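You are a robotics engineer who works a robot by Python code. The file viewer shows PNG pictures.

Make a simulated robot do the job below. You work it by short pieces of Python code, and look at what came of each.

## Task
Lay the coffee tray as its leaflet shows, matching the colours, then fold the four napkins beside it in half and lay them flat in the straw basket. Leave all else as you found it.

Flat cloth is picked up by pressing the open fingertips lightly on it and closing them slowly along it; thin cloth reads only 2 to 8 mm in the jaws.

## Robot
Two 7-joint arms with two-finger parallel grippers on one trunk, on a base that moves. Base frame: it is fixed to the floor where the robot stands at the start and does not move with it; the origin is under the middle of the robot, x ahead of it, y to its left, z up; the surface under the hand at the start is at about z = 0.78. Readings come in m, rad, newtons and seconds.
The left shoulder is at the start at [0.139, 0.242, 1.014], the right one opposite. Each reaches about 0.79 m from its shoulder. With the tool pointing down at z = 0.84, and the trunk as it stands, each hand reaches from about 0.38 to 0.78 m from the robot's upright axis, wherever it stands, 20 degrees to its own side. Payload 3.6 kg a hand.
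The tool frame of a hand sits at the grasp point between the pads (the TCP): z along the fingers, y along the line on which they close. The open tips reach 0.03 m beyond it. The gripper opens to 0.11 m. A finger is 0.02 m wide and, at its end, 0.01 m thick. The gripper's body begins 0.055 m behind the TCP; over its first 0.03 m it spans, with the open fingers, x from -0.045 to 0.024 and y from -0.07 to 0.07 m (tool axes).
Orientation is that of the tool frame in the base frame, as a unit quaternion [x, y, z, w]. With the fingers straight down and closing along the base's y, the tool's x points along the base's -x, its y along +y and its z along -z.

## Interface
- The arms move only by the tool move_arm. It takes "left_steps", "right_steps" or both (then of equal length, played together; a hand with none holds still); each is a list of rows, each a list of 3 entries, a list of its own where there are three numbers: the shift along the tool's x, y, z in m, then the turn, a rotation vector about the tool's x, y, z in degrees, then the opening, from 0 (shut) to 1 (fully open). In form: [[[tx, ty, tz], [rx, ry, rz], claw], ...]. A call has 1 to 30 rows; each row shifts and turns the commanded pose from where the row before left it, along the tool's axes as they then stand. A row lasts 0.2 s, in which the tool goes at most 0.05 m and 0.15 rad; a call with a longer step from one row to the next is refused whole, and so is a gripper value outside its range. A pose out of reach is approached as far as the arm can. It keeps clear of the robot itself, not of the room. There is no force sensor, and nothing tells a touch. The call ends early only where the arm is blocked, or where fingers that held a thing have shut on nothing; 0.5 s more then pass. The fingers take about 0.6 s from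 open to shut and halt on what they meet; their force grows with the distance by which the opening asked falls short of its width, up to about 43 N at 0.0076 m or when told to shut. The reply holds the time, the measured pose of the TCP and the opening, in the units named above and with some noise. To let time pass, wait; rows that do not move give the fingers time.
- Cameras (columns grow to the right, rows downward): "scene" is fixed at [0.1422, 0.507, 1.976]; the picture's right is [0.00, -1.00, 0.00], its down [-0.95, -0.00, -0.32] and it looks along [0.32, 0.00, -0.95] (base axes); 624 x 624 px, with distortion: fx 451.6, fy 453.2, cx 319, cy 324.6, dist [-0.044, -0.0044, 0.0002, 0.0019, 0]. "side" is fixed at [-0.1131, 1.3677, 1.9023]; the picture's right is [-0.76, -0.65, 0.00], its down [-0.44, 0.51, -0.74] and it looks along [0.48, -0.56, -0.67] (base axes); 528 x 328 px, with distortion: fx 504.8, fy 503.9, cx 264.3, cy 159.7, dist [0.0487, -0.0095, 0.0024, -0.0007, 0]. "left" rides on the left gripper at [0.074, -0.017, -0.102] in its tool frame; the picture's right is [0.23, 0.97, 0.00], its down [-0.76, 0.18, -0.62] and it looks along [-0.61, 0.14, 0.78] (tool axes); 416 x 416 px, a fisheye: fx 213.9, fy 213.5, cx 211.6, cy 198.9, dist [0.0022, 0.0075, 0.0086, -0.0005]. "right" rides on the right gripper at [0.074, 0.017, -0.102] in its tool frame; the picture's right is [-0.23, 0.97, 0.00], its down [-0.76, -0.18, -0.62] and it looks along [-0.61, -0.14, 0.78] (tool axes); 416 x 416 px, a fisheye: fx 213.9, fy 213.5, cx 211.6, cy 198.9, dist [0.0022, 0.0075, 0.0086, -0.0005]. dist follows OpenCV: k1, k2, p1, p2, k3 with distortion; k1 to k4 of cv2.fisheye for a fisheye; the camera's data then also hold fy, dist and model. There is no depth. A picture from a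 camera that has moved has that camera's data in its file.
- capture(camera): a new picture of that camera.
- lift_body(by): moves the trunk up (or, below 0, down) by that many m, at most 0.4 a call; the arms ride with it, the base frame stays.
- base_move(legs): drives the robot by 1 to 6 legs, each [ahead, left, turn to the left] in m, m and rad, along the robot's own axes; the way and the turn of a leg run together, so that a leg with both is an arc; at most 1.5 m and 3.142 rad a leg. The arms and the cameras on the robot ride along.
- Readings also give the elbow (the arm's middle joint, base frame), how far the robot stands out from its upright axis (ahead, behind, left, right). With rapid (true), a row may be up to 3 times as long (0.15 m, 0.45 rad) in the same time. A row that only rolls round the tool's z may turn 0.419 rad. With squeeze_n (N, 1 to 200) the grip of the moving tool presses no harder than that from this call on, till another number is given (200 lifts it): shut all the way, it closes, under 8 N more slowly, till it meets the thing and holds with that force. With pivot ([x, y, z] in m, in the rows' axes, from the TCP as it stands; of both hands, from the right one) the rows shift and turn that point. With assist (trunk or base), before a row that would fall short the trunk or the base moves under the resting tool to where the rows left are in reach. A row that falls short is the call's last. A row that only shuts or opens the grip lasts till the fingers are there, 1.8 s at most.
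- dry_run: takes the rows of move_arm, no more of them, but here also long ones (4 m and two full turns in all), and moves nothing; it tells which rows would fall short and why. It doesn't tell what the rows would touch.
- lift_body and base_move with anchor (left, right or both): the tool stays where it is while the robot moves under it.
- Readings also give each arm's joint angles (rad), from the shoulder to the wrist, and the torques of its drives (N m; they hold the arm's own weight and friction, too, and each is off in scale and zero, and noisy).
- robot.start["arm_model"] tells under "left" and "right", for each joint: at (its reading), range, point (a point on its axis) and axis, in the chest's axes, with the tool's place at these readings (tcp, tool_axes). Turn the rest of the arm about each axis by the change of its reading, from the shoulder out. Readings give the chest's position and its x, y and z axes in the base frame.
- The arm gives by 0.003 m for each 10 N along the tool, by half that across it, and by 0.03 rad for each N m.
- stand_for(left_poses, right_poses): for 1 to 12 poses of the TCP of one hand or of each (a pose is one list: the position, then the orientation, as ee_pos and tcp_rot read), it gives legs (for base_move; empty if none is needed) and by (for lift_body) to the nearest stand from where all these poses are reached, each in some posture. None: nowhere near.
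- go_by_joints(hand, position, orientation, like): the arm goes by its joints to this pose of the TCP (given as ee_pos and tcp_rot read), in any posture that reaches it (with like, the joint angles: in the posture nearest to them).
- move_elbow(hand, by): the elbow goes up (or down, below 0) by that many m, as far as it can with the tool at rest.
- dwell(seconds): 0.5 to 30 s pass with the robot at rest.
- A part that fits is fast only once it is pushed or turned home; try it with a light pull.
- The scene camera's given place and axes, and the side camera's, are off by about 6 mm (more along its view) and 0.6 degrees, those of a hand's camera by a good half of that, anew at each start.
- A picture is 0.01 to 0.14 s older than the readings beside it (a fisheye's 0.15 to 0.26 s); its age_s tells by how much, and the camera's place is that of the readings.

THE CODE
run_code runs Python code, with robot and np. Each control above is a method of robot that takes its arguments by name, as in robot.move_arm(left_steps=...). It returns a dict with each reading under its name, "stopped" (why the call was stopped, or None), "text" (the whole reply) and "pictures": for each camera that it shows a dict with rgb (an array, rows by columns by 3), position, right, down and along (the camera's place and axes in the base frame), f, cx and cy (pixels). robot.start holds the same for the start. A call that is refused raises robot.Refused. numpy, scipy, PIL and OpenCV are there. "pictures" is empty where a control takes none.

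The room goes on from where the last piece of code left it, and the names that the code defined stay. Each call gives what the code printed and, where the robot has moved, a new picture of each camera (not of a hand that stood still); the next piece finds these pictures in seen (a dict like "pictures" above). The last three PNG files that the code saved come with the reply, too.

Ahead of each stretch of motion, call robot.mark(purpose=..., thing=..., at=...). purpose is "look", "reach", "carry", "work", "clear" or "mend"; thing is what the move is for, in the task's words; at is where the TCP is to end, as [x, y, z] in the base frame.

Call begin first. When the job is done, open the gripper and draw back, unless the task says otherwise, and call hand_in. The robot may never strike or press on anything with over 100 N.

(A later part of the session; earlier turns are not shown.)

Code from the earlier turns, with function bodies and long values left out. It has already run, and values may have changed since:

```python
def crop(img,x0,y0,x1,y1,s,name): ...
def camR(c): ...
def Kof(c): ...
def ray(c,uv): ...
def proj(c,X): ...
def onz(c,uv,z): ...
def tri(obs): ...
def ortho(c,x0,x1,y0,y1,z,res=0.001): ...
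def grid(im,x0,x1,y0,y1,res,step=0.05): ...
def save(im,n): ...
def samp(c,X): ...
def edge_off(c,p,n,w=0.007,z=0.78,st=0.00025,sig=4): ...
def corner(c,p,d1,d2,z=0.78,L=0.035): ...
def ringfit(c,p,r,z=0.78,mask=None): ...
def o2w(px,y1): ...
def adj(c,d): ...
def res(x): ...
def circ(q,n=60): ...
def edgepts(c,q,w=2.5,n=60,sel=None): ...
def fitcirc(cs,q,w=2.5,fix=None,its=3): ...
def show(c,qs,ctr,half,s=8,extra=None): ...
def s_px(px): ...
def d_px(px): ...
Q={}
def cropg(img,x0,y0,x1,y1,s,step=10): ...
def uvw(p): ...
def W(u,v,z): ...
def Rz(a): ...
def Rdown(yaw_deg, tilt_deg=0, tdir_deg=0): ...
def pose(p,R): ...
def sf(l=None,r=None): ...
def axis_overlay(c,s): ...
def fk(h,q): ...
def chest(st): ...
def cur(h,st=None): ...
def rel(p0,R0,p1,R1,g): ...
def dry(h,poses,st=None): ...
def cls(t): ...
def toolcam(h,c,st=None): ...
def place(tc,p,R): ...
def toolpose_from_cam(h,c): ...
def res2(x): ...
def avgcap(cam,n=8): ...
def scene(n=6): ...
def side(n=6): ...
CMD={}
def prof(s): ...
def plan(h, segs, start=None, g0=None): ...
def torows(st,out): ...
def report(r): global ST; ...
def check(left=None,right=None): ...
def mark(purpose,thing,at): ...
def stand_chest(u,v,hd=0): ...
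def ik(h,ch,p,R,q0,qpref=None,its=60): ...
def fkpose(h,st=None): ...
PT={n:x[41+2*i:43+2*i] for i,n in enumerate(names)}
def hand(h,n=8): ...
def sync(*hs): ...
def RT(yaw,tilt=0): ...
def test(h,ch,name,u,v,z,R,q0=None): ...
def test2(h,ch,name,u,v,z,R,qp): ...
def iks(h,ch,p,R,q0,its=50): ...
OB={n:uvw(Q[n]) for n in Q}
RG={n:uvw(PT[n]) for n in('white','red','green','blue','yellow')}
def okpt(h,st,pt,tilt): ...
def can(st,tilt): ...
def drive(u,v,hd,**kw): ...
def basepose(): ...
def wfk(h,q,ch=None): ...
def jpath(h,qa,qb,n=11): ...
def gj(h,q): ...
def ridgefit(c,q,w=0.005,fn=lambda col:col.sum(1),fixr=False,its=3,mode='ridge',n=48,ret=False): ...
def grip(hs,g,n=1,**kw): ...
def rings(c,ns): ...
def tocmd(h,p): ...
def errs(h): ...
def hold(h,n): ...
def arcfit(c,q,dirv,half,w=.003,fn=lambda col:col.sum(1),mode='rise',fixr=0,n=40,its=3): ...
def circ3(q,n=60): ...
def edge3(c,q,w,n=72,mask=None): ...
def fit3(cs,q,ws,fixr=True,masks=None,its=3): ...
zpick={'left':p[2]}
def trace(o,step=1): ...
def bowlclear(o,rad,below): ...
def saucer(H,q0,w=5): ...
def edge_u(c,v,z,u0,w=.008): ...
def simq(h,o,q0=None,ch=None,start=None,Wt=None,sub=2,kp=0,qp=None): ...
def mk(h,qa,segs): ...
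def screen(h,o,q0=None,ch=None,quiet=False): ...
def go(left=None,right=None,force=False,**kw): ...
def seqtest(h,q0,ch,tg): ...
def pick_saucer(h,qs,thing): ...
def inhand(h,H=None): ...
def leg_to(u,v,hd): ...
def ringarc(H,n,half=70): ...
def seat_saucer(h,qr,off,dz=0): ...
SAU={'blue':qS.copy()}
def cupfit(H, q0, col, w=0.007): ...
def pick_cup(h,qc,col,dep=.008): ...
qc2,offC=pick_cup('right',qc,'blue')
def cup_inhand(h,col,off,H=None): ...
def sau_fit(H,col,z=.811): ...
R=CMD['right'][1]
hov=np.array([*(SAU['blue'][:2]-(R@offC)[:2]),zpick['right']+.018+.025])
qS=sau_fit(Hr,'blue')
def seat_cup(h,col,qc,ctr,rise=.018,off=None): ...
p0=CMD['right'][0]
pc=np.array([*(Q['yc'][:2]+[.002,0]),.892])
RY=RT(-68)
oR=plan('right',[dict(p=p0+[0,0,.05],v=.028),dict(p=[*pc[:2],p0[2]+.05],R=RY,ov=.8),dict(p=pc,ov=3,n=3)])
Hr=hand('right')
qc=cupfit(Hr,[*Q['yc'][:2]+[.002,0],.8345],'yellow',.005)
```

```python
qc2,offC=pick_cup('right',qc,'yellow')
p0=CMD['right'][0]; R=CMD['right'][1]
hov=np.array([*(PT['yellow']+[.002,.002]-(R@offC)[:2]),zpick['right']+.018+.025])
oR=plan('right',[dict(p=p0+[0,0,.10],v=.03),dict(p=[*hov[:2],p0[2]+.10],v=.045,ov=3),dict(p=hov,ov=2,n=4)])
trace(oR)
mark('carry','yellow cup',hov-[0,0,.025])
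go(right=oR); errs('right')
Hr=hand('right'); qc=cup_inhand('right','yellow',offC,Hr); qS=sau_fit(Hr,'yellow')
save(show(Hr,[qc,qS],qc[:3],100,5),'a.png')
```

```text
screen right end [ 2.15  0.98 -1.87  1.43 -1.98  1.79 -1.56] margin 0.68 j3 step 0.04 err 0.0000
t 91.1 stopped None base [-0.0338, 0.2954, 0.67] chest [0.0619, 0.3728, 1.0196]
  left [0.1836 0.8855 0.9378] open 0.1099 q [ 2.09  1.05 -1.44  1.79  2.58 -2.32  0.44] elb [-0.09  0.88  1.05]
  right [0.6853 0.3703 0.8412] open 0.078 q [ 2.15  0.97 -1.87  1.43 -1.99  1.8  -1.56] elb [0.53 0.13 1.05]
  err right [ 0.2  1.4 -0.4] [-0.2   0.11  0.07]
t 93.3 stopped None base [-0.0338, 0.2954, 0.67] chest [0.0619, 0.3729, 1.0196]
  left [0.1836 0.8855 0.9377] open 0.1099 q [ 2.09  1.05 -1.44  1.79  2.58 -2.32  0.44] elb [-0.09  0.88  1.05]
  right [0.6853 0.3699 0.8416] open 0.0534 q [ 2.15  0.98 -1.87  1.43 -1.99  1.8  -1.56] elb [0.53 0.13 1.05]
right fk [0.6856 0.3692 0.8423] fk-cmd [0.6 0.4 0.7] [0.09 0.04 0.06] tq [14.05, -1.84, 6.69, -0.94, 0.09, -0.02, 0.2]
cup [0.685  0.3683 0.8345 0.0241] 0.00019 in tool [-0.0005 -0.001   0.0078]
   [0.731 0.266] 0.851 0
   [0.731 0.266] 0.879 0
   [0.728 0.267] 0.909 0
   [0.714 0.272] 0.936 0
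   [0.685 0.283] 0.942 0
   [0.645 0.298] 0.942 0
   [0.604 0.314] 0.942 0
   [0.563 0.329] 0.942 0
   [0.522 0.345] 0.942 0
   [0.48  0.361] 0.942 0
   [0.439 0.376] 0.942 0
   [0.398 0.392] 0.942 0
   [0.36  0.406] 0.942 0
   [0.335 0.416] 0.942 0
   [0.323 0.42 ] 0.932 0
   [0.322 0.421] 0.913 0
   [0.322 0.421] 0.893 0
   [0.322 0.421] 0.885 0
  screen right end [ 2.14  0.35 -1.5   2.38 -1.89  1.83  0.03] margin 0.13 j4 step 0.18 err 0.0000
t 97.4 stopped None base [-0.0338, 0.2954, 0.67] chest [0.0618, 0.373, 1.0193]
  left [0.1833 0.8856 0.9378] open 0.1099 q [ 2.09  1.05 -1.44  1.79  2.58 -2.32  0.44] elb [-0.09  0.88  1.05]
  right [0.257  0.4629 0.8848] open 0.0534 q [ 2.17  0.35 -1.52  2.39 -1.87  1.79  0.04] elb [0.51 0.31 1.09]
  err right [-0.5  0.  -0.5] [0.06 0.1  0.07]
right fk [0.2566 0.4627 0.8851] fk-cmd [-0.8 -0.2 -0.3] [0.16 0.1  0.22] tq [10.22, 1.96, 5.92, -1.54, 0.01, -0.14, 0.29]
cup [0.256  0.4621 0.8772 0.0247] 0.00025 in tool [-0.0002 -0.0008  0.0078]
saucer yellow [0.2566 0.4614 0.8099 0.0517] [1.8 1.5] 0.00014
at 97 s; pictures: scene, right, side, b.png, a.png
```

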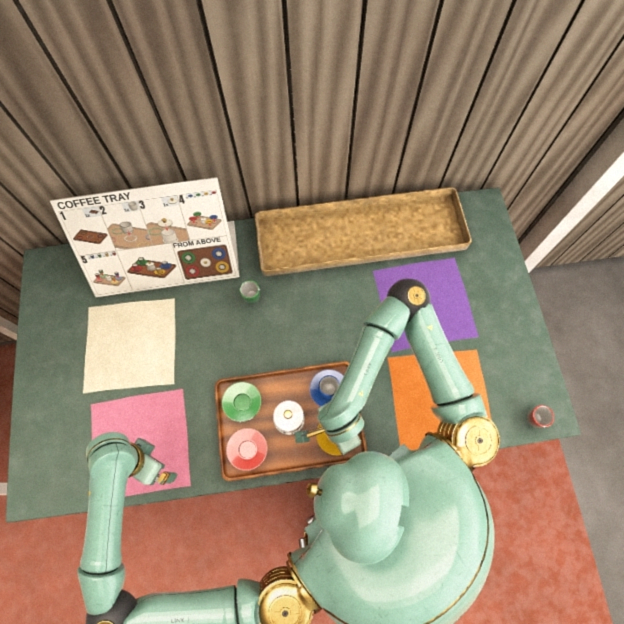

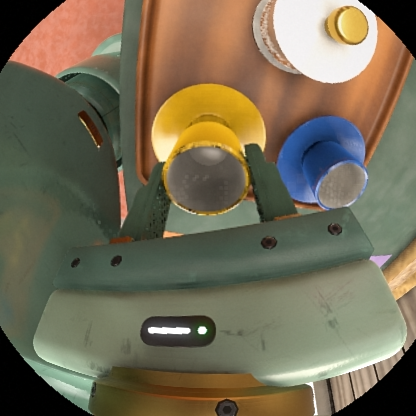

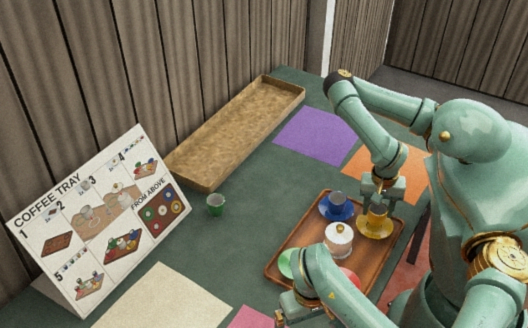

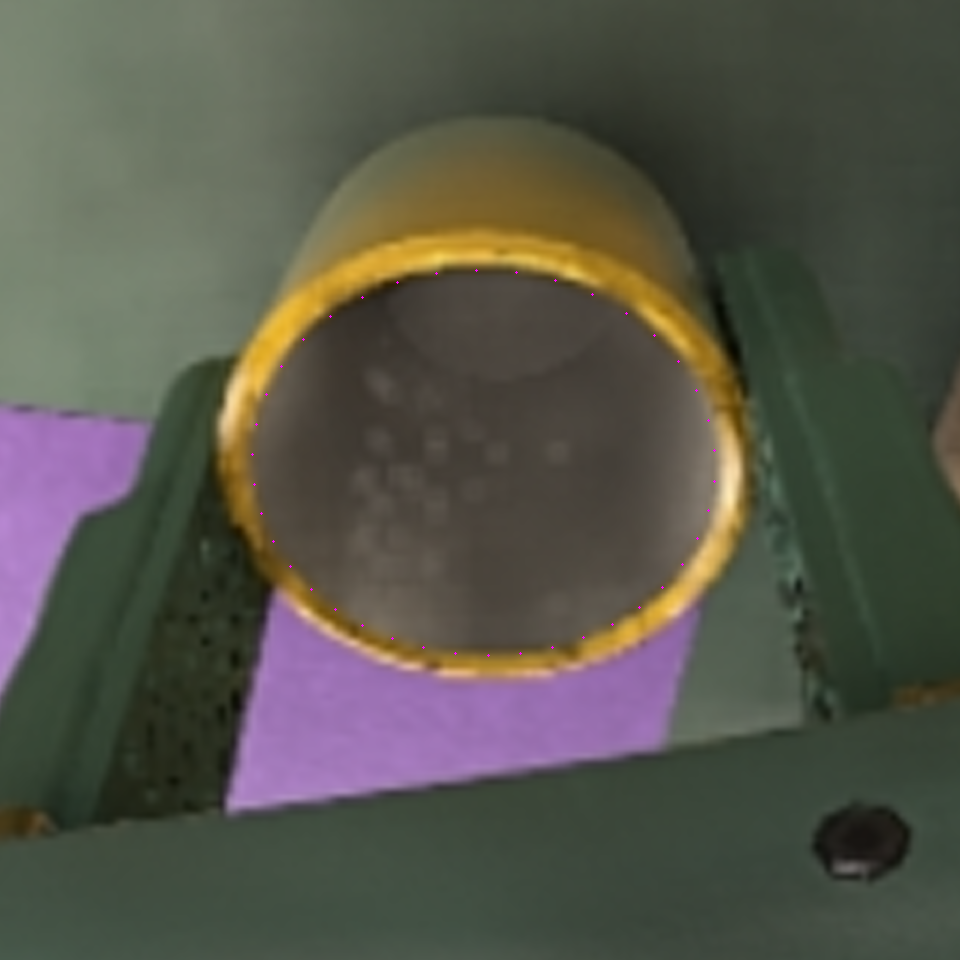

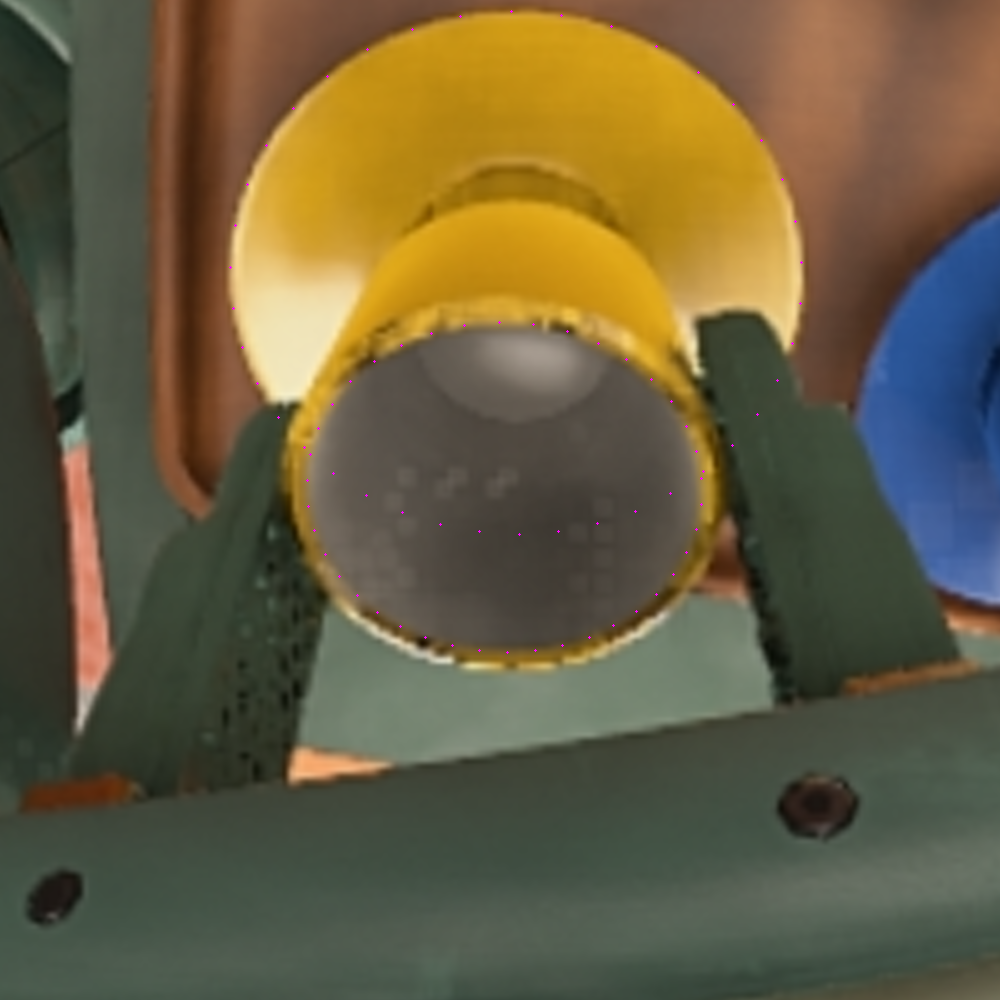

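```python
seat_cup('right','yellow',qc,qS)
rise=fkpose('right')[0][2]-zpick['right']
if abs(rise-.018)<.0022:
    mark('clear','yellow cup',CMD['right'][0]+[0,0,.08])
    grip(['right'],.074/.11)
    RGc=Rdown(-138,22,42); p0=CMD['right'][0]; pg=Q['gc'][:3]+[.002,0,0]+[0,0,-.012]; pc=pg-RGc[:,2]*.075
    oR=plan('right',[dict(p=p0+[0,0,.08],v=.03),dict(p=[*pc[:2],p0[2]+.08],R=RGc,ov=1.2),dict(p=pc,ov=3.5,n=4)])
    trace(oR)
    mark('reach','green cup',pg-RGc[:,2]*.02)
    r=go(right=oR); errs('right')
    Hr=hand('right'); qc=cupfit(Hr,[*Q['gc'][:2]+[.002,0],.8345],'green',.005)
    save(show(Hr,[qc],qc[:3],60,8),'b.png')
```

```text
right fk [0.2566 0.4627 0.8851] fk-cmd [-0.8 -0.2 -0.3] [0.16 0.1  0.22] tq [10.22, 1.96, 5.92, -1.54, 0.01, -0.14, 0.29]
  screen right end [ 2.12  0.35 -1.59  2.41 -1.94  1.76  0.08] margin 0.11 j4 step 0.02 err 0.0000
t 98.6 stopped None base [-0.0338, 0.2954, 0.67] chest [0.0619, 0.373, 1.0193]
  left [0.1835 0.8856 0.9377] open 0.1099 q [ 2.09  1.05 -1.44  1.79  2.58 -2.32  0.44] elb [-0.09  0.88  1.05]
  right [0.2585 0.4628 0.8586] open 0.0534 q [ 2.12  0.35 -1.59  2.4  -1.94  1.76  0.07] elb [0.51 0.32 1.08]
  err right [0.5 0.7 0. ] [0.06 0.1  0.17]
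right fk [0.2581 0.4626 0.8592] fk-cmd [0.1 0.5 0.6] [0.17 0.05 0.18] tq [10.36, 1.55, 5.74, -1.18, 0.05, -0.07, 0.19]
cup [0.2575 0.4622 0.8514 0.0246] 0.00029 in tool [-0.     -0.0007  0.0078]
rise 0.016904318615579395 off [0.0009 0.0008]
t 99.3 stopped None base [-0.0338, 0.2954, 0.67] chest [0.0619, 0.373, 1.0193]
  left [0.1834 0.8856 0.9377] open 0.1099 q [ 2.09  1.05 -1.44  1.79  2.58 -2.32  0.44] elb [-0.09  0.88  1.05]
  right [0.2577 0.4625 0.858 ] open 0.0743 q [ 2.12  0.35 -1.59  2.41 -1.94  1.76  0.08] elb [0.51 0.32 1.07]
   [0.322 0.42 ] 0.87 0.67
   [0.322 0.42 ] 0.898 0.67
   [0.322 0.42 ] 0.927 0.67
   [0.326 0.421] 0.939 0.67
   [0.342 0.428] 0.939 0.67
   [0.373 0.44 ] 0.939 0.67
   [0.413 0.456] 0.939 0.67
   [0.454 0.472] 0.939 0.67
   [0.496 0.488] 0.939 0.67
   [0.537 0.504] 0.939 0.67
   [0.579 0.521] 0.939 0.67
   [0.62  0.537] 0.939 0.67
   [0.661 0.553] 0.939 0.67
   [0.695 0.567] 0.929 0.67
   [0.714 0.574] 0.913 0.67
   [0.72  0.576] 0.897 0.67
   [0.72  0.577] 0.891 0.67
  screen right end [ 2.03  0.27 -1.6   0.97 -2.12  1.54  0.07] margin 0.11 j4 step 0.19 err 0.0000
t 103.3 stopped None base [-0.0338, 0.2954, 0.67] chest [0.062, 0.3731, 1.0193]
  left [0.1835 0.8856 0.9377] open 0.1099 q [ 2.09  1.05 -1.44  1.79  2.58 -2.32  0.44] elb [-0.09  0.88  1.05]
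  right [0.6291 0.6762 0.89  ] open 0.0743 q [ 2.03  0.26 -1.61  0.97 -2.11  1.54  0.06] elb [0.5  0.34 1.05]
  err right [ 0.   1.3 -0.5] [-0.04  0.18  0.31]
right fk [0.6292 0.6754 0.891 ] fk-cmd [0.1 0.5 0.5] [0.04 0.06 0.22] tq [18.02, 1.51, 6.3, -0.48, -0.04, -0.37, 0.24]
cup [0.647  0.6983 0.8345 0.0249] 0.0001 in tool [ 0.0057 -0.0007  0.0633]
at 103 s; pictures: scene, right, side, a.png, b.png
```

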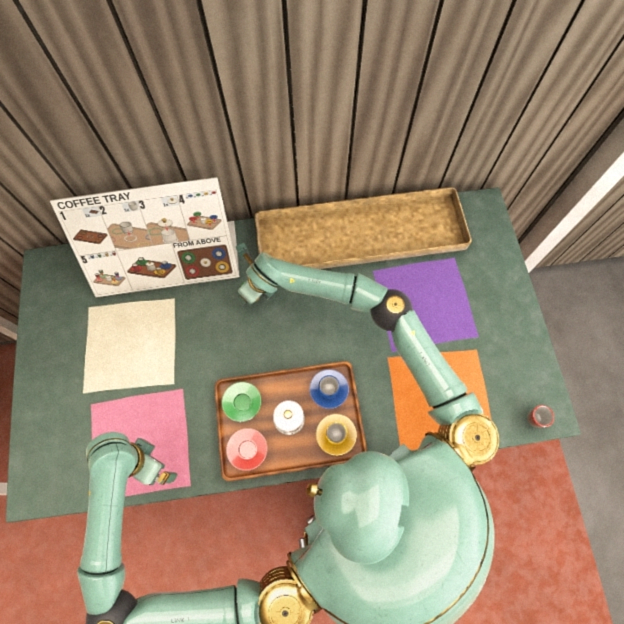

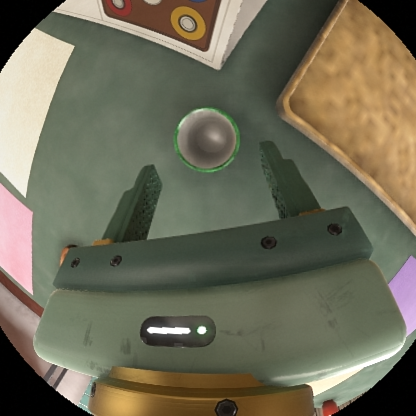

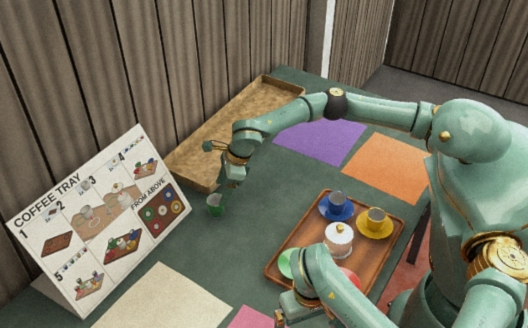

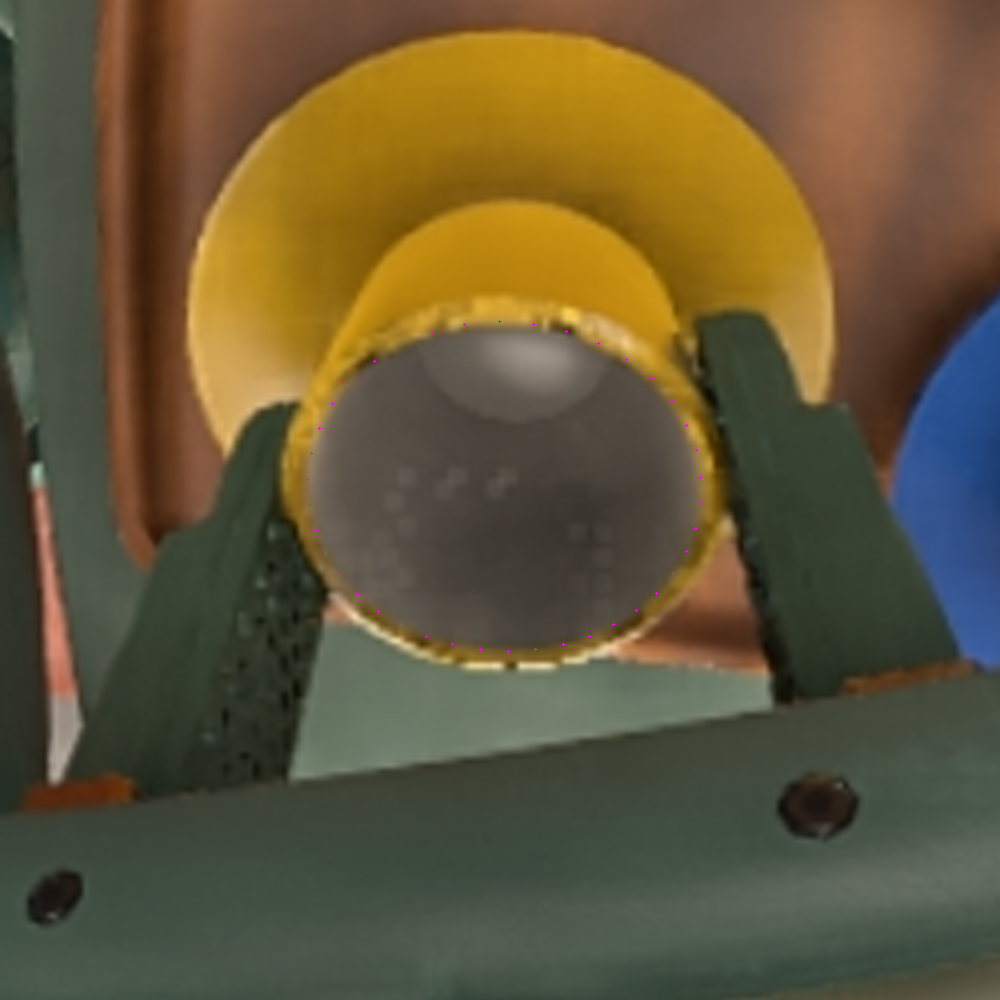

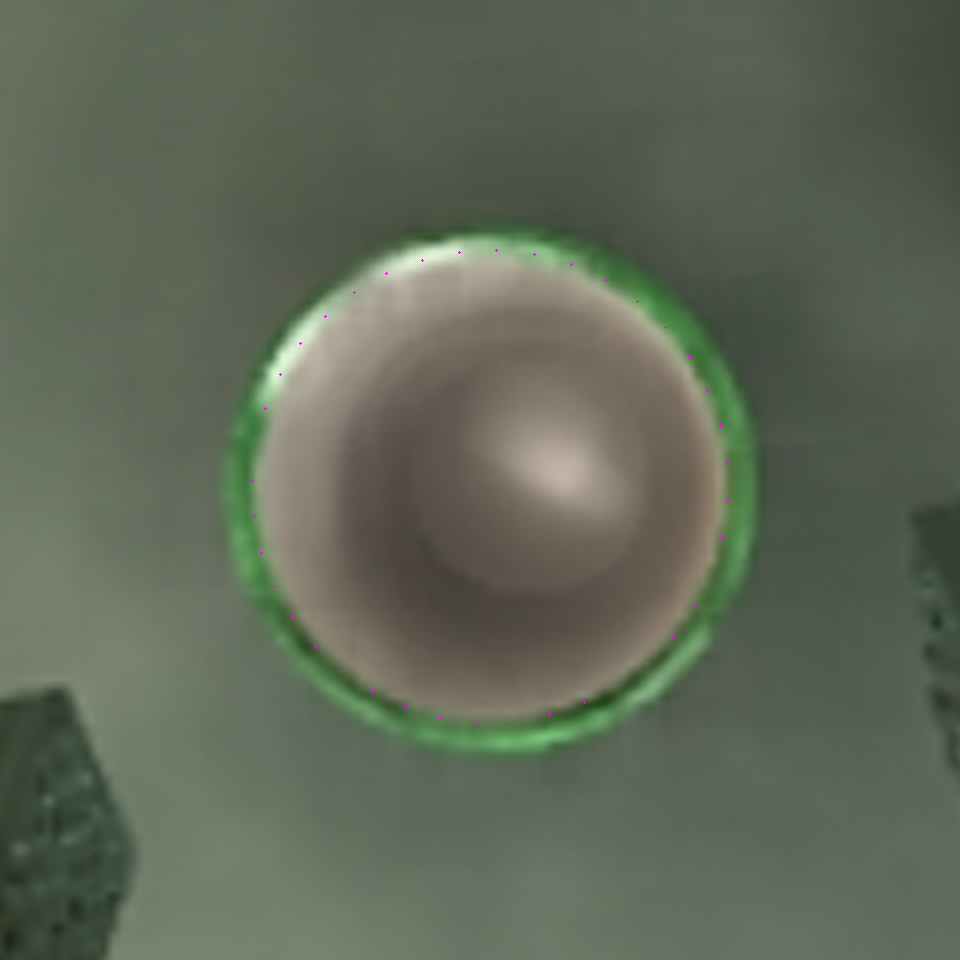

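```python
def pick_cup(h,qc,col,dep=.008,below=.012):
    R=CMD[h][1]; pt=tocmd(h,qc[:3]+[0,0,-below]-R[:,2]*(dep+below))
    o=plan(h,[dict(p=pt-R[:,2]*.03,n=2),dict(p=pt,v=.018,ov=1)])
    go(**{h:o}); grip([h],0,squeeze_n=14); zpick[h]=fkpose(h)[0][2]; errs(h)
    H=hand(h); q=cupfit(H,qc,col,.003); save(show(H,[q],q[:3],80,6),'b.png'); return q,H['tR'].T@(q[:3]-H['tp'])
qc2,offC=pick_cup('right',qc,'green',dep=.009,below=.006)
p0=CMD['right'][0]; R=CMD['right'][1]
hov=np.array([*(PT['green']+[.002,.002]-(R@offC)[:2]),zpick['right']+.018+.025])
oR=plan('right',[dict(p=p0+[0,0,.062],v=.03),dict(p=[*hov[:2],p0[2]+.062],v=.045,ov=1.8),dict(p=hov,ov=2.5,n=3)])
trace(oR)
mark('carry','green cup',hov-[0,0,.025])
go(right=oR); errs('right')
Hr=hand('right'); qc=cup_inhand('right','green',offC,Hr); qS=sau_fit(Hr,'green')
save(show(Hr,[qc,qS],qc[:3],100,5),'a.png')
```

```text
screen right end [ 1.93  0.16 -1.6   0.77 -2.11  1.44  0.01] margin 0.57 j2 step 0.08 err 0.0000
t 104.6 stopped None base [-0.0338, 0.2954, 0.67] chest [0.0619, 0.373, 1.0193]
  left [0.1835 0.8856 0.9378] open 0.1099 q [ 2.09  1.05 -1.44  1.79  2.58 -2.32  0.44] elb [-0.09  0.88  1.05]
  right [0.6428 0.6946 0.8419] open 0.0743 q [ 1.93  0.16 -1.6   0.76 -2.1   1.44  0.  ] elb [0.49 0.37 1.02]
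  err right [-0.5  1.2 -0. ] [-0.04  0.18  0.31]
t 106.8 stopped None base [-0.0338, 0.2954, 0.67] chest [0.062, 0.3731, 1.0193]
  left [0.1835 0.8856 0.9377] open 0.1099 q [ 2.09  1.05 -1.44  1.79  2.58 -2.32  0.44] elb [-0.09  0.88  1.05]
  right [0.643  0.6945 0.8418] open 0.0522 q [ 1.93  0.16 -1.6   0.76 -2.1   1.44  0.  ] elb [0.48 0.37 1.02]
right fk [0.6432 0.6936 0.8419] fk-cmd [-0.1  0.2  0. ] [-0.26 -0.11  0.26] tq [19.28, 0.17, 5.28, -0.12, 0.03, -0.33, 0.27]
cup [0.6451 0.6972 0.8345 0.0251] 0.00017 in tool [ 0.0009 -0.0009  0.0084]
   [0.737 0.593] 0.857 0
   [0.735 0.593] 0.885 0
   [0.72  0.596] 0.904 0
   [0.685 0.602] 0.904 0
   [0.644 0.61 ] 0.904 0
   [0.602 0.617] 0.904 0
   [0.561 0.625] 0.904 0
   [0.519 0.632] 0.904 0
   [0.478 0.64 ] 0.904 0
   [0.449 0.645] 0.898 0
   [0.439 0.647] 0.889 0
   [0.439 0.647] 0.885 0
  screen right end [ 2.1   0.01 -1.62  1.59 -2.3   1.75  0.86] margin 0.41 j2 step 0.18 err 0.0000
t 109.7 stopped None base [-0.0338, 0.2954, 0.67] chest [0.0619, 0.3731, 1.0193]
  left [0.1835 0.8857 0.9377] open 0.1099 q [ 2.09  1.05 -1.44  1.79  2.58 -2.32  0.44] elb [-0.09  0.88  1.05]
  right [0.3394 0.7043 0.8847] open 0.0522 q [ 2.11  0.01 -1.62  1.59 -2.29  1.74  0.86] elb [0.45 0.41 1.07]
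  err right [-0.7  0.6 -0.2] [-0.19 -0.04  0.31]
right fk [0.339  0.7037 0.8851] fk-cmd [-1.1  0.1  0.2] [-0.21 -0.02  0.38] tq [14.13, 2.27, 7.37, -0.6, -0.35, -0.36, 0.26]
cup [0.3407 0.7072 0.8777 0.0251] 0.0001 in tool [ 0.0008 -0.0009  0.0083]
saucer green [0.3712 0.7133 1.0033 0.0009] [31.3  8. ] 0.0
at 110 s; pictures: scene, right, side, b.png, a.png
```

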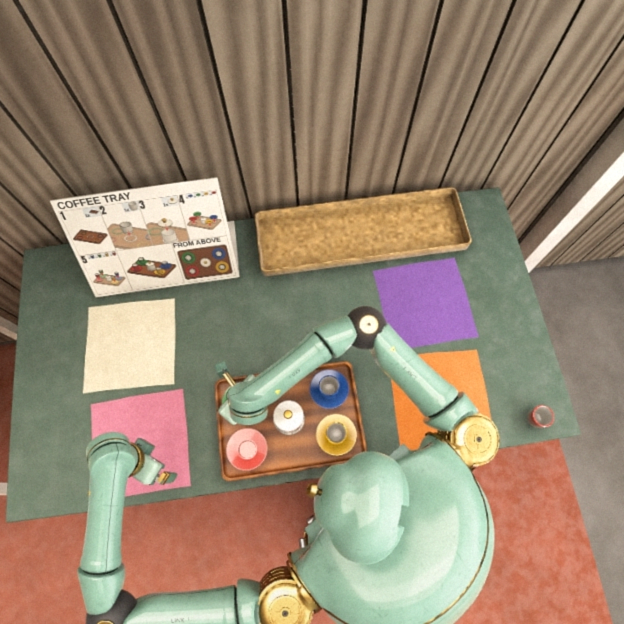

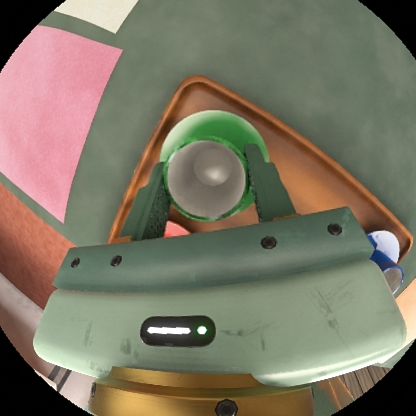

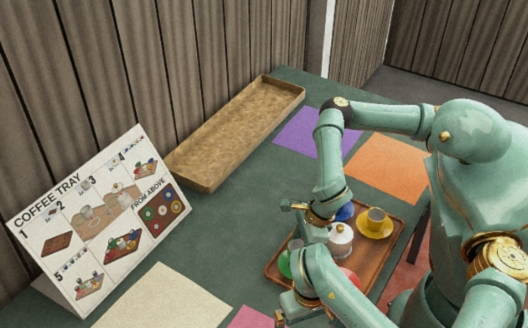

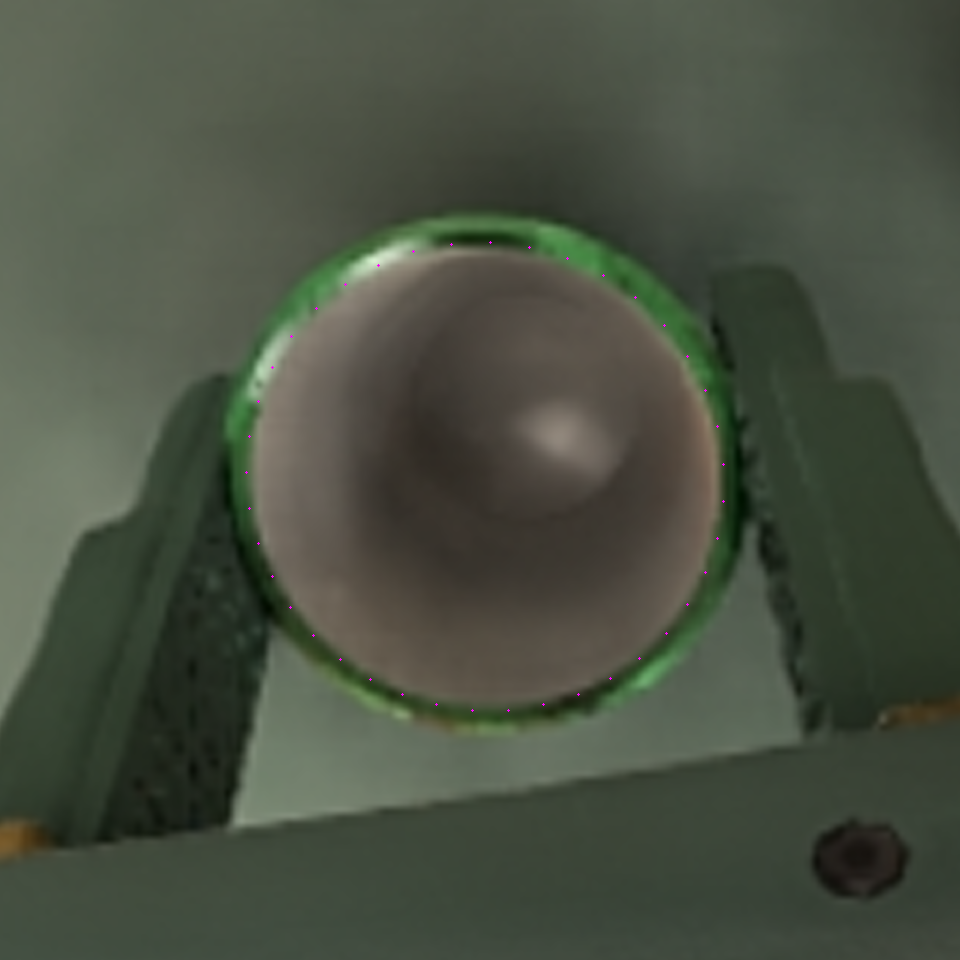

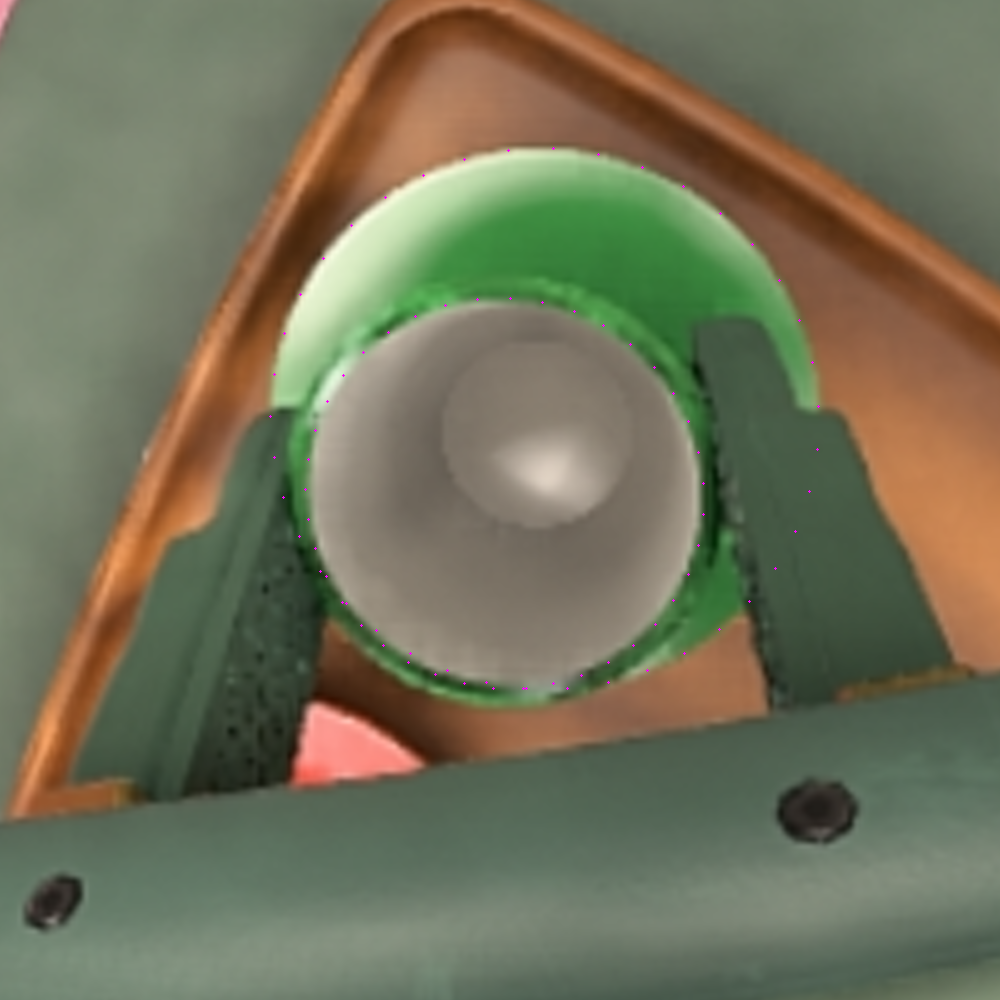

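```python
def sau_fit(H,col,z=.811):
    q,m=fitcirc([H],[*PT[col],z,.0517],w=6,fix={2:z}); q,m=fitcirc([H],q,w=2,fix={2:z}); print('saucer',col,q,np.round((q[:2]-PT[col])*1000,1),round(m,5)); return q
qS=sau_fit(Hr,'green')
u=proj(Hr,qc[:3])[0]; o=np.array([int(u[0]-100),int(u[1]-100)]); print('inner floor centre',onz(Hr,o+np.array([539,433])/5,qc[2]-.05), 'rim',qc)
```

```text
saucer green [0.3399 0.707  0.811  0.0519] [-0.   1.6] 0.00014
inner floor centre [[0.3421 0.7071 0.8277]] rim [0.3407 0.7072 0.8777 0.0251]
at 110 s; pictures: none, as the robot has not moved
```

```python
seat_cup('right','green',qc+[.0009,0,0,0],qS)
for st in((-.03,.58,-6),(-.04,.55,-10),(-.04,.60,-12),(-.05,.52,-8)):
    ch2=stand_chest(*st); print(st)
    for psi in(-135,-180):
        Ra=RT(psi)
        seqtest('right',[2.25,.83,-1.55,2.08,-1.95,2.09,0],ch2,[('rc',OB['rc'],.842,Ra)])
        q=np.array([2.25,.83,-1.55,2.08,-1.95,2.09,0]); p,R,_=wfk('right',q,ch2)
        o=plan('right',[dict(p=W(*OB['rc'],.92),R=Ra),dict(p=W(*OB['rc'],.842)),dict(p=W(*OB['rc'],.95)),dict(p=W(.42,.25,.95),ov=2),dict(p=W(*RG['red'],.95),R=RT(-120),ov=3),dict(p=W(*RG['red'],.86),ov=2)],start=(p,R),g0=1)
        screen('right',o,q,ch2)
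```

```text
right fk [0.339  0.7037 0.8851] fk-cmd [-1.1  0.1  0.2] [-0.21 -0.02  0.38] tq [14.13, 2.27, 7.37, -0.6, -0.35, -0.36, 0.26]
  screen right end [ 2.06  0.01 -1.66  1.61 -2.33  1.7   0.91] margin 0.41 j2 step 0.02 err 0.0000
t 110.9 stopped None base [-0.0338, 0.2954, 0.67] chest [0.0618, 0.3729, 1.0194]
  left [0.1834 0.8855 0.938 ] open 0.1099 q [ 2.09  1.05 -1.44  1.79  2.58 -2.32  0.44] elb [-0.09  0.88  1.05]
  right [0.3379 0.7042 0.8587] open 0.0522 q [ 2.06  0.01 -1.66  1.61 -2.33  1.7   0.9 ] elb [0.45 0.41 1.06]
  err right [-0.5  0.8  0.9] [-0.04 -0.09  0.32]
right fk [0.3376 0.7036 0.8593] fk-cmd [-0.8  0.2  1.5] [-0.04 -0.13  0.33] tq [13.21, 0.75, 6.61, -0.65, -0.03, -0.13, 0.25]
cup [0.3394 0.7071 0.8519 0.0251] 0.00014 in tool [ 0.0008 -0.0009  0.0083]
rise 0.017362629884374314 off [-0.0005  0.0001]
(-0.03, 0.58, -6)
rc  screen right end [ 2.5   1.77 -1.97  1.51 -2.45  2.17 -1.9 ] margin 0.06 j5 step 0.27 err 0.0000
  screen right end [ 1.96 -0.16 -1.49  1.88 -2.16  2.    0.22] margin 0.03 j5 step 0.26 err 0.0000
rc  screen right end [ 2.49  1.77 -1.96  1.51 -2.45  2.17 -1.11] margin 0.07 j5 step 0.22 err 0.0000
  screen right end [ 2.02 -0.15 -1.52  1.88 -2.07  1.91  0.27] margin 0.03 j5 step 0.25 err 0.0000
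(-0.04, 0.55, -10)
rc  screen right end [ 2.47  1.65 -2.03  1.62 -2.3   2.06 -1.68] margin 0.29 j5 step 0.25 err 0.0000
  screen right end [ 1.99 -0.32 -1.51  1.66 -2.13  1.96  0.12] margin 0.08 j2 step 0.25 err 0.0000
rc  screen right end [ 2.42  1.65 -1.98  1.62 -2.29  2.05 -0.89] margin 0.29 j5 step 0.22 err 0.0000
  screen right end [ 2.03 -0.32 -1.53  1.66 -2.07  1.9   0.15] margin 0.08 j2 step 0.24 err 0.0000
(-0.04, 0.6, -12)
rc  screen right end [ 2.37  1.51 -2.01  1.37 -2.19  1.95 -1.78] margin 0.38 j1 step 0.23 err 0.0000
  screen right end [ 1.99 -0.2  -1.51  1.81 -2.12  1.95  0.12] margin 0.20 j2 step 0.23 err 0.0000
rc  screen right end [ 2.31  1.52 -1.94  1.37 -2.2   1.96 -1.  ] margin 0.38 j5 step 0.20 err 0.0000
  screen right end [ 2.01 -0.2  -1.52  1.81 -2.08  1.91  0.14] margin 0.20 j2 step 0.21 err 0.0000
(-0.05, 0.52, -8)
rc  screen right end [ 2.51  1.71 -2.03  1.73 -2.36  2.12 -1.62] margin 0.27 j5 step 0.27 err 0.0000
  screen right end [ 1.99 -0.37 -1.51  1.55 -2.14  1.96  0.09] margin 0.03 j2 step 0.25 err 0.0000
rc  screen right end [ 2.46  1.71 -1.99  1.73 -2.34  2.1  -0.83] margin 0.27 j5 step 0.23 err 0.0000
  screen right end [ 2.03 -0.37 -1.54  1.55 -2.07  1.9   0.12] margin 0.03 j2 step 0.25 err 0.0000
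at 111 s; pictures: scene, right, side, a.png
```

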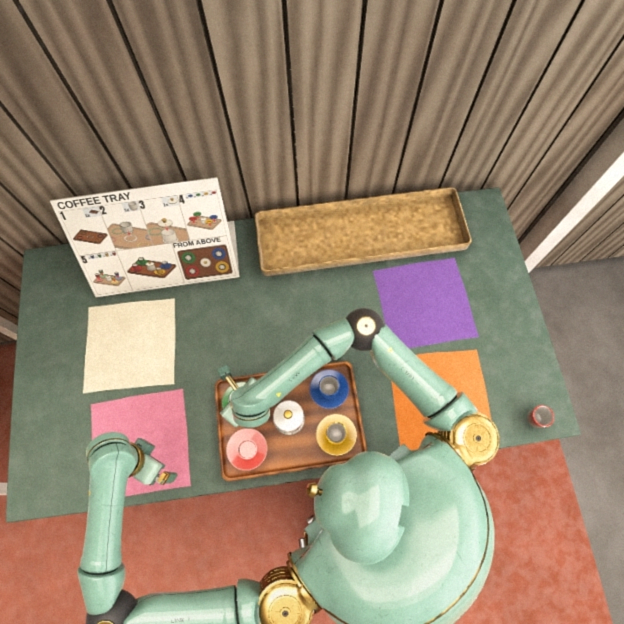

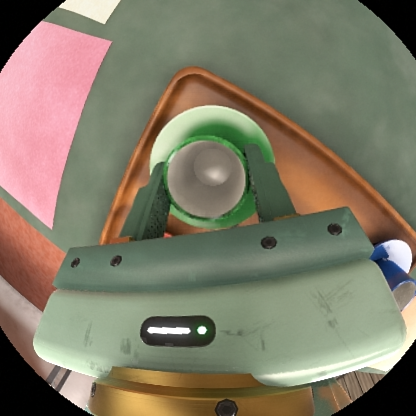

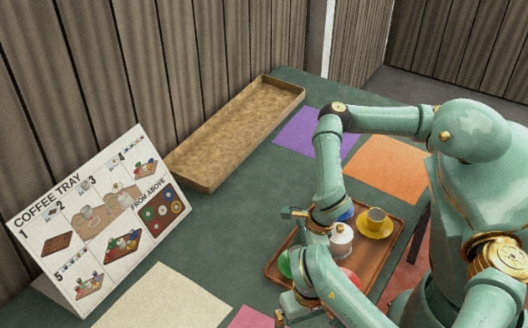

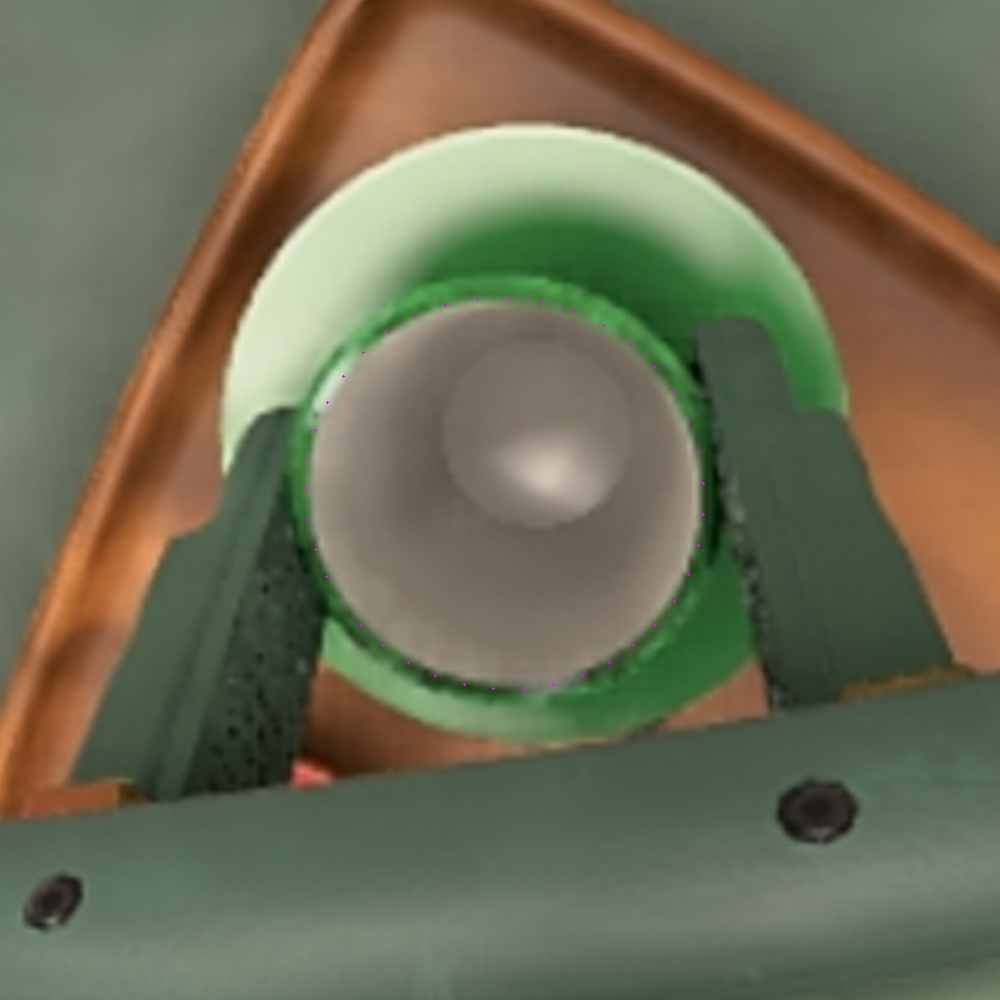

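```python
mark('clear','green cup',CMD['right'][0]+[0,0,.09])
grip(['right'],.076/.11)
p0=CMD['right'][0]
go(right=plan('right',[dict(p=p0+[0,0,.095],v=.035),dict(p=p0+[0,0,.095]+W(.03,-.10,0),R=RT(-115),ov=2)]))
mark('reach','red cup',[*Q['rc'][:2],.842])
r=drive(-.04,.60,-12)
p0=CMD['right'][0]; pc=np.array([*(Q['rc'][:2]+[.002,0]),.892]); Ra=RT(-150)
oR=plan('right',[dict(p=[*pc[:2],p0[2]],R=Ra),dict(p=pc,ov=5,n=5)])
trace(oR,2); print(screen('right',oR)[0],check(right=oR))
```

```text
t 111.5 stopped None base [-0.0338, 0.2954, 0.67] chest [0.0618, 0.3731, 1.0193]
  left [0.1834 0.8856 0.9377] open 0.1099 q [ 2.09  1.05 -1.44  1.79  2.58 -2.32  0.44] elb [-0.09  0.88  1.05]
  right [0.3383 0.7047 0.8571] open 0.0764 q [ 2.06  0.   -1.66  1.6  -2.33  1.7   0.9 ] elb [0.45 0.41 1.06]
  screen right end [ 2.26  0.25 -1.6   1.6  -1.88  1.98  0.09] margin 0.41 j2 step 0.16 err 0.0000
t 113.6 stopped None base [-0.0338, 0.2954, 0.67] chest [0.0617, 0.3729, 1.0197]
  left [0.1834 0.8857 0.9377] open 0.1099 q [ 2.09  1.05 -1.44  1.79  2.58 -2.32  0.44] elb [-0.09  0.88  1.05]
  right [0.3821 0.6097 0.9521] open 0.0764 q [ 2.25  0.25 -1.59  1.6  -1.89  1.99  0.09] elb [0.48 0.34 1.12]
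  err right [-0.5  0.9 -0.7] [ 0.09  0.07 -0.01]
t 116.0 stopped None base [-0.1251, 0.5898, -0.06] chest [-0.0052, 0.5805, 1.0198]
  left [0.4284 0.88   0.9376] open 0.1099 q [ 2.09  1.05 -1.44  1.79  2.58 -2.32  0.44] elb [0.22 1.06 1.05]
  right [0.3915 0.5413 0.9525] open 0.0764 q [ 2.26  0.25 -1.59  1.6  -1.9   1.99  0.1 ] elb [0.29 0.27 1.12]
base in table frame [ -0.0403   0.6002 -11.8764]
   [0.465 0.477] 0.953 0.69
   [0.457 0.452] 0.953 0.69
   [0.436 0.384] 0.953 0.69
   [0.409 0.296] 0.953 0.69
   [0.383 0.208] 0.953 0.69
   [0.356 0.12 ] 0.953 0.69
   [0.329 0.032] 0.953 0.69
   [ 0.304 -0.051] 0.947 0.69
   [ 0.289 -0.099] 0.913 0.69
   [ 0.286 -0.107] 0.892 0.69
  screen right end [ 2.62  1.48 -2.12  1.34 -2.3   2.15 -1.64] margin 0.24 j1 step 0.20 err 0.0000
True every row is in reach
at 116 s; pictures: scene, right, left, side
```

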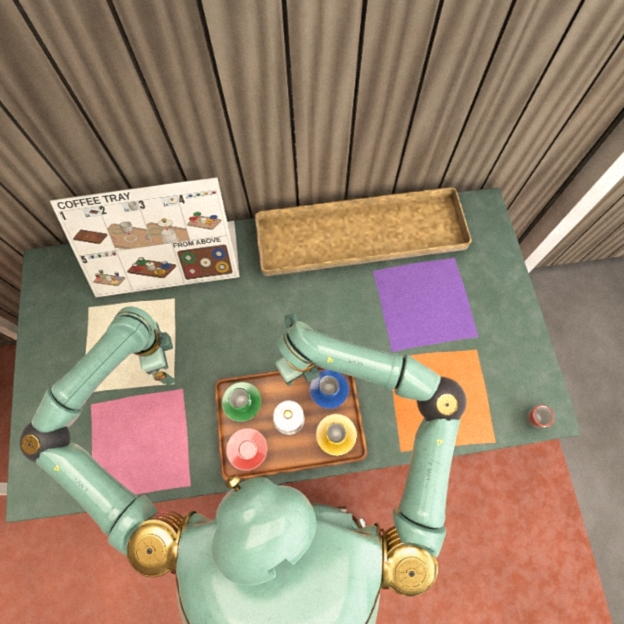

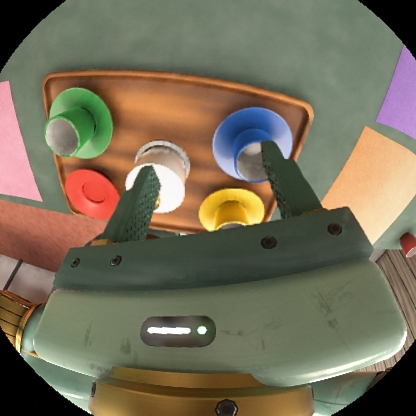

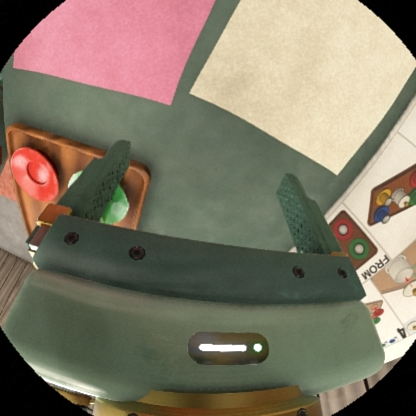

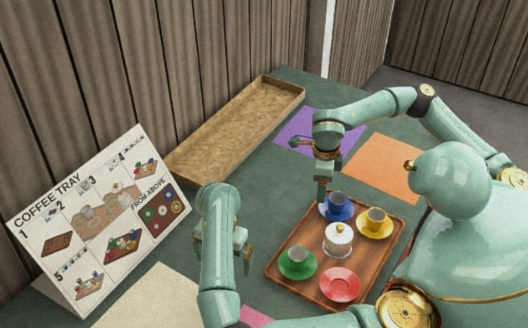

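```python
oR=plan('right',[dict(p=[*pc[:2],p0[2]],R=RT(-135)),dict(p=pc,ov=12.5,n=8)])
trace(oR,2)
r=go(right=oR); errs('right')
Hr=hand('right'); qc=cupfit(Hr,[*Q['rc'][:2]+[.002,0],.8345],'red',.005)
save(show(Hr,[qc],qc[:3],60,8),'a.png')
```

```text
[0.465 0.477] 0.953 0.69
   [0.457 0.452] 0.953 0.69
   [0.436 0.384] 0.953 0.69
   [0.409 0.296] 0.953 0.69
   [0.383 0.208] 0.937 0.69
   [0.356 0.12 ] 0.915 0.69
   [0.329 0.032] 0.895 0.69
   [ 0.304 -0.051] 0.892 0.69
   [ 0.289 -0.099] 0.892 0.69
   [ 0.286 -0.107] 0.892 0.69
  screen right end [ 2.53  1.49 -2.03  1.34 -2.32  2.17 -1.91] margin 0.43 j1 step 0.20 err 0.0000
t 120.0 stopped None base [-0.1251, 0.5894, -0.06] chest [-0.0054, 0.5803, 1.0199]
  left [0.4277 0.8801 0.9376] open 0.1099 q [ 2.09  1.05 -1.44  1.79  2.58 -2.32  0.44] elb [0.22 1.06 1.05]
  right [ 0.3    -0.0639  0.8918] open 0.0764 q [ 2.42  1.49 -1.9   1.34 -2.34  2.18 -1.92] elb [0.03 0.03 1.03]
  err right [ 1.   0.6 -0.2] [-0.05  0.1  -0.11]
right fk [ 0.2996 -0.0639  0.8925] fk-cmd [0.7 0.6 0.5] [-0.08  0.01 -0.1 ] tq [7.64, -7.43, 6.98, 0.45, 0.05, -0.06, 0.28]
cup [ 0.2958 -0.0657  0.8345  0.0246] 0.00023 in tool [-0.0036 -0.0021  0.058 ]
at 120 s; pictures: scene, right, side, a.png
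```

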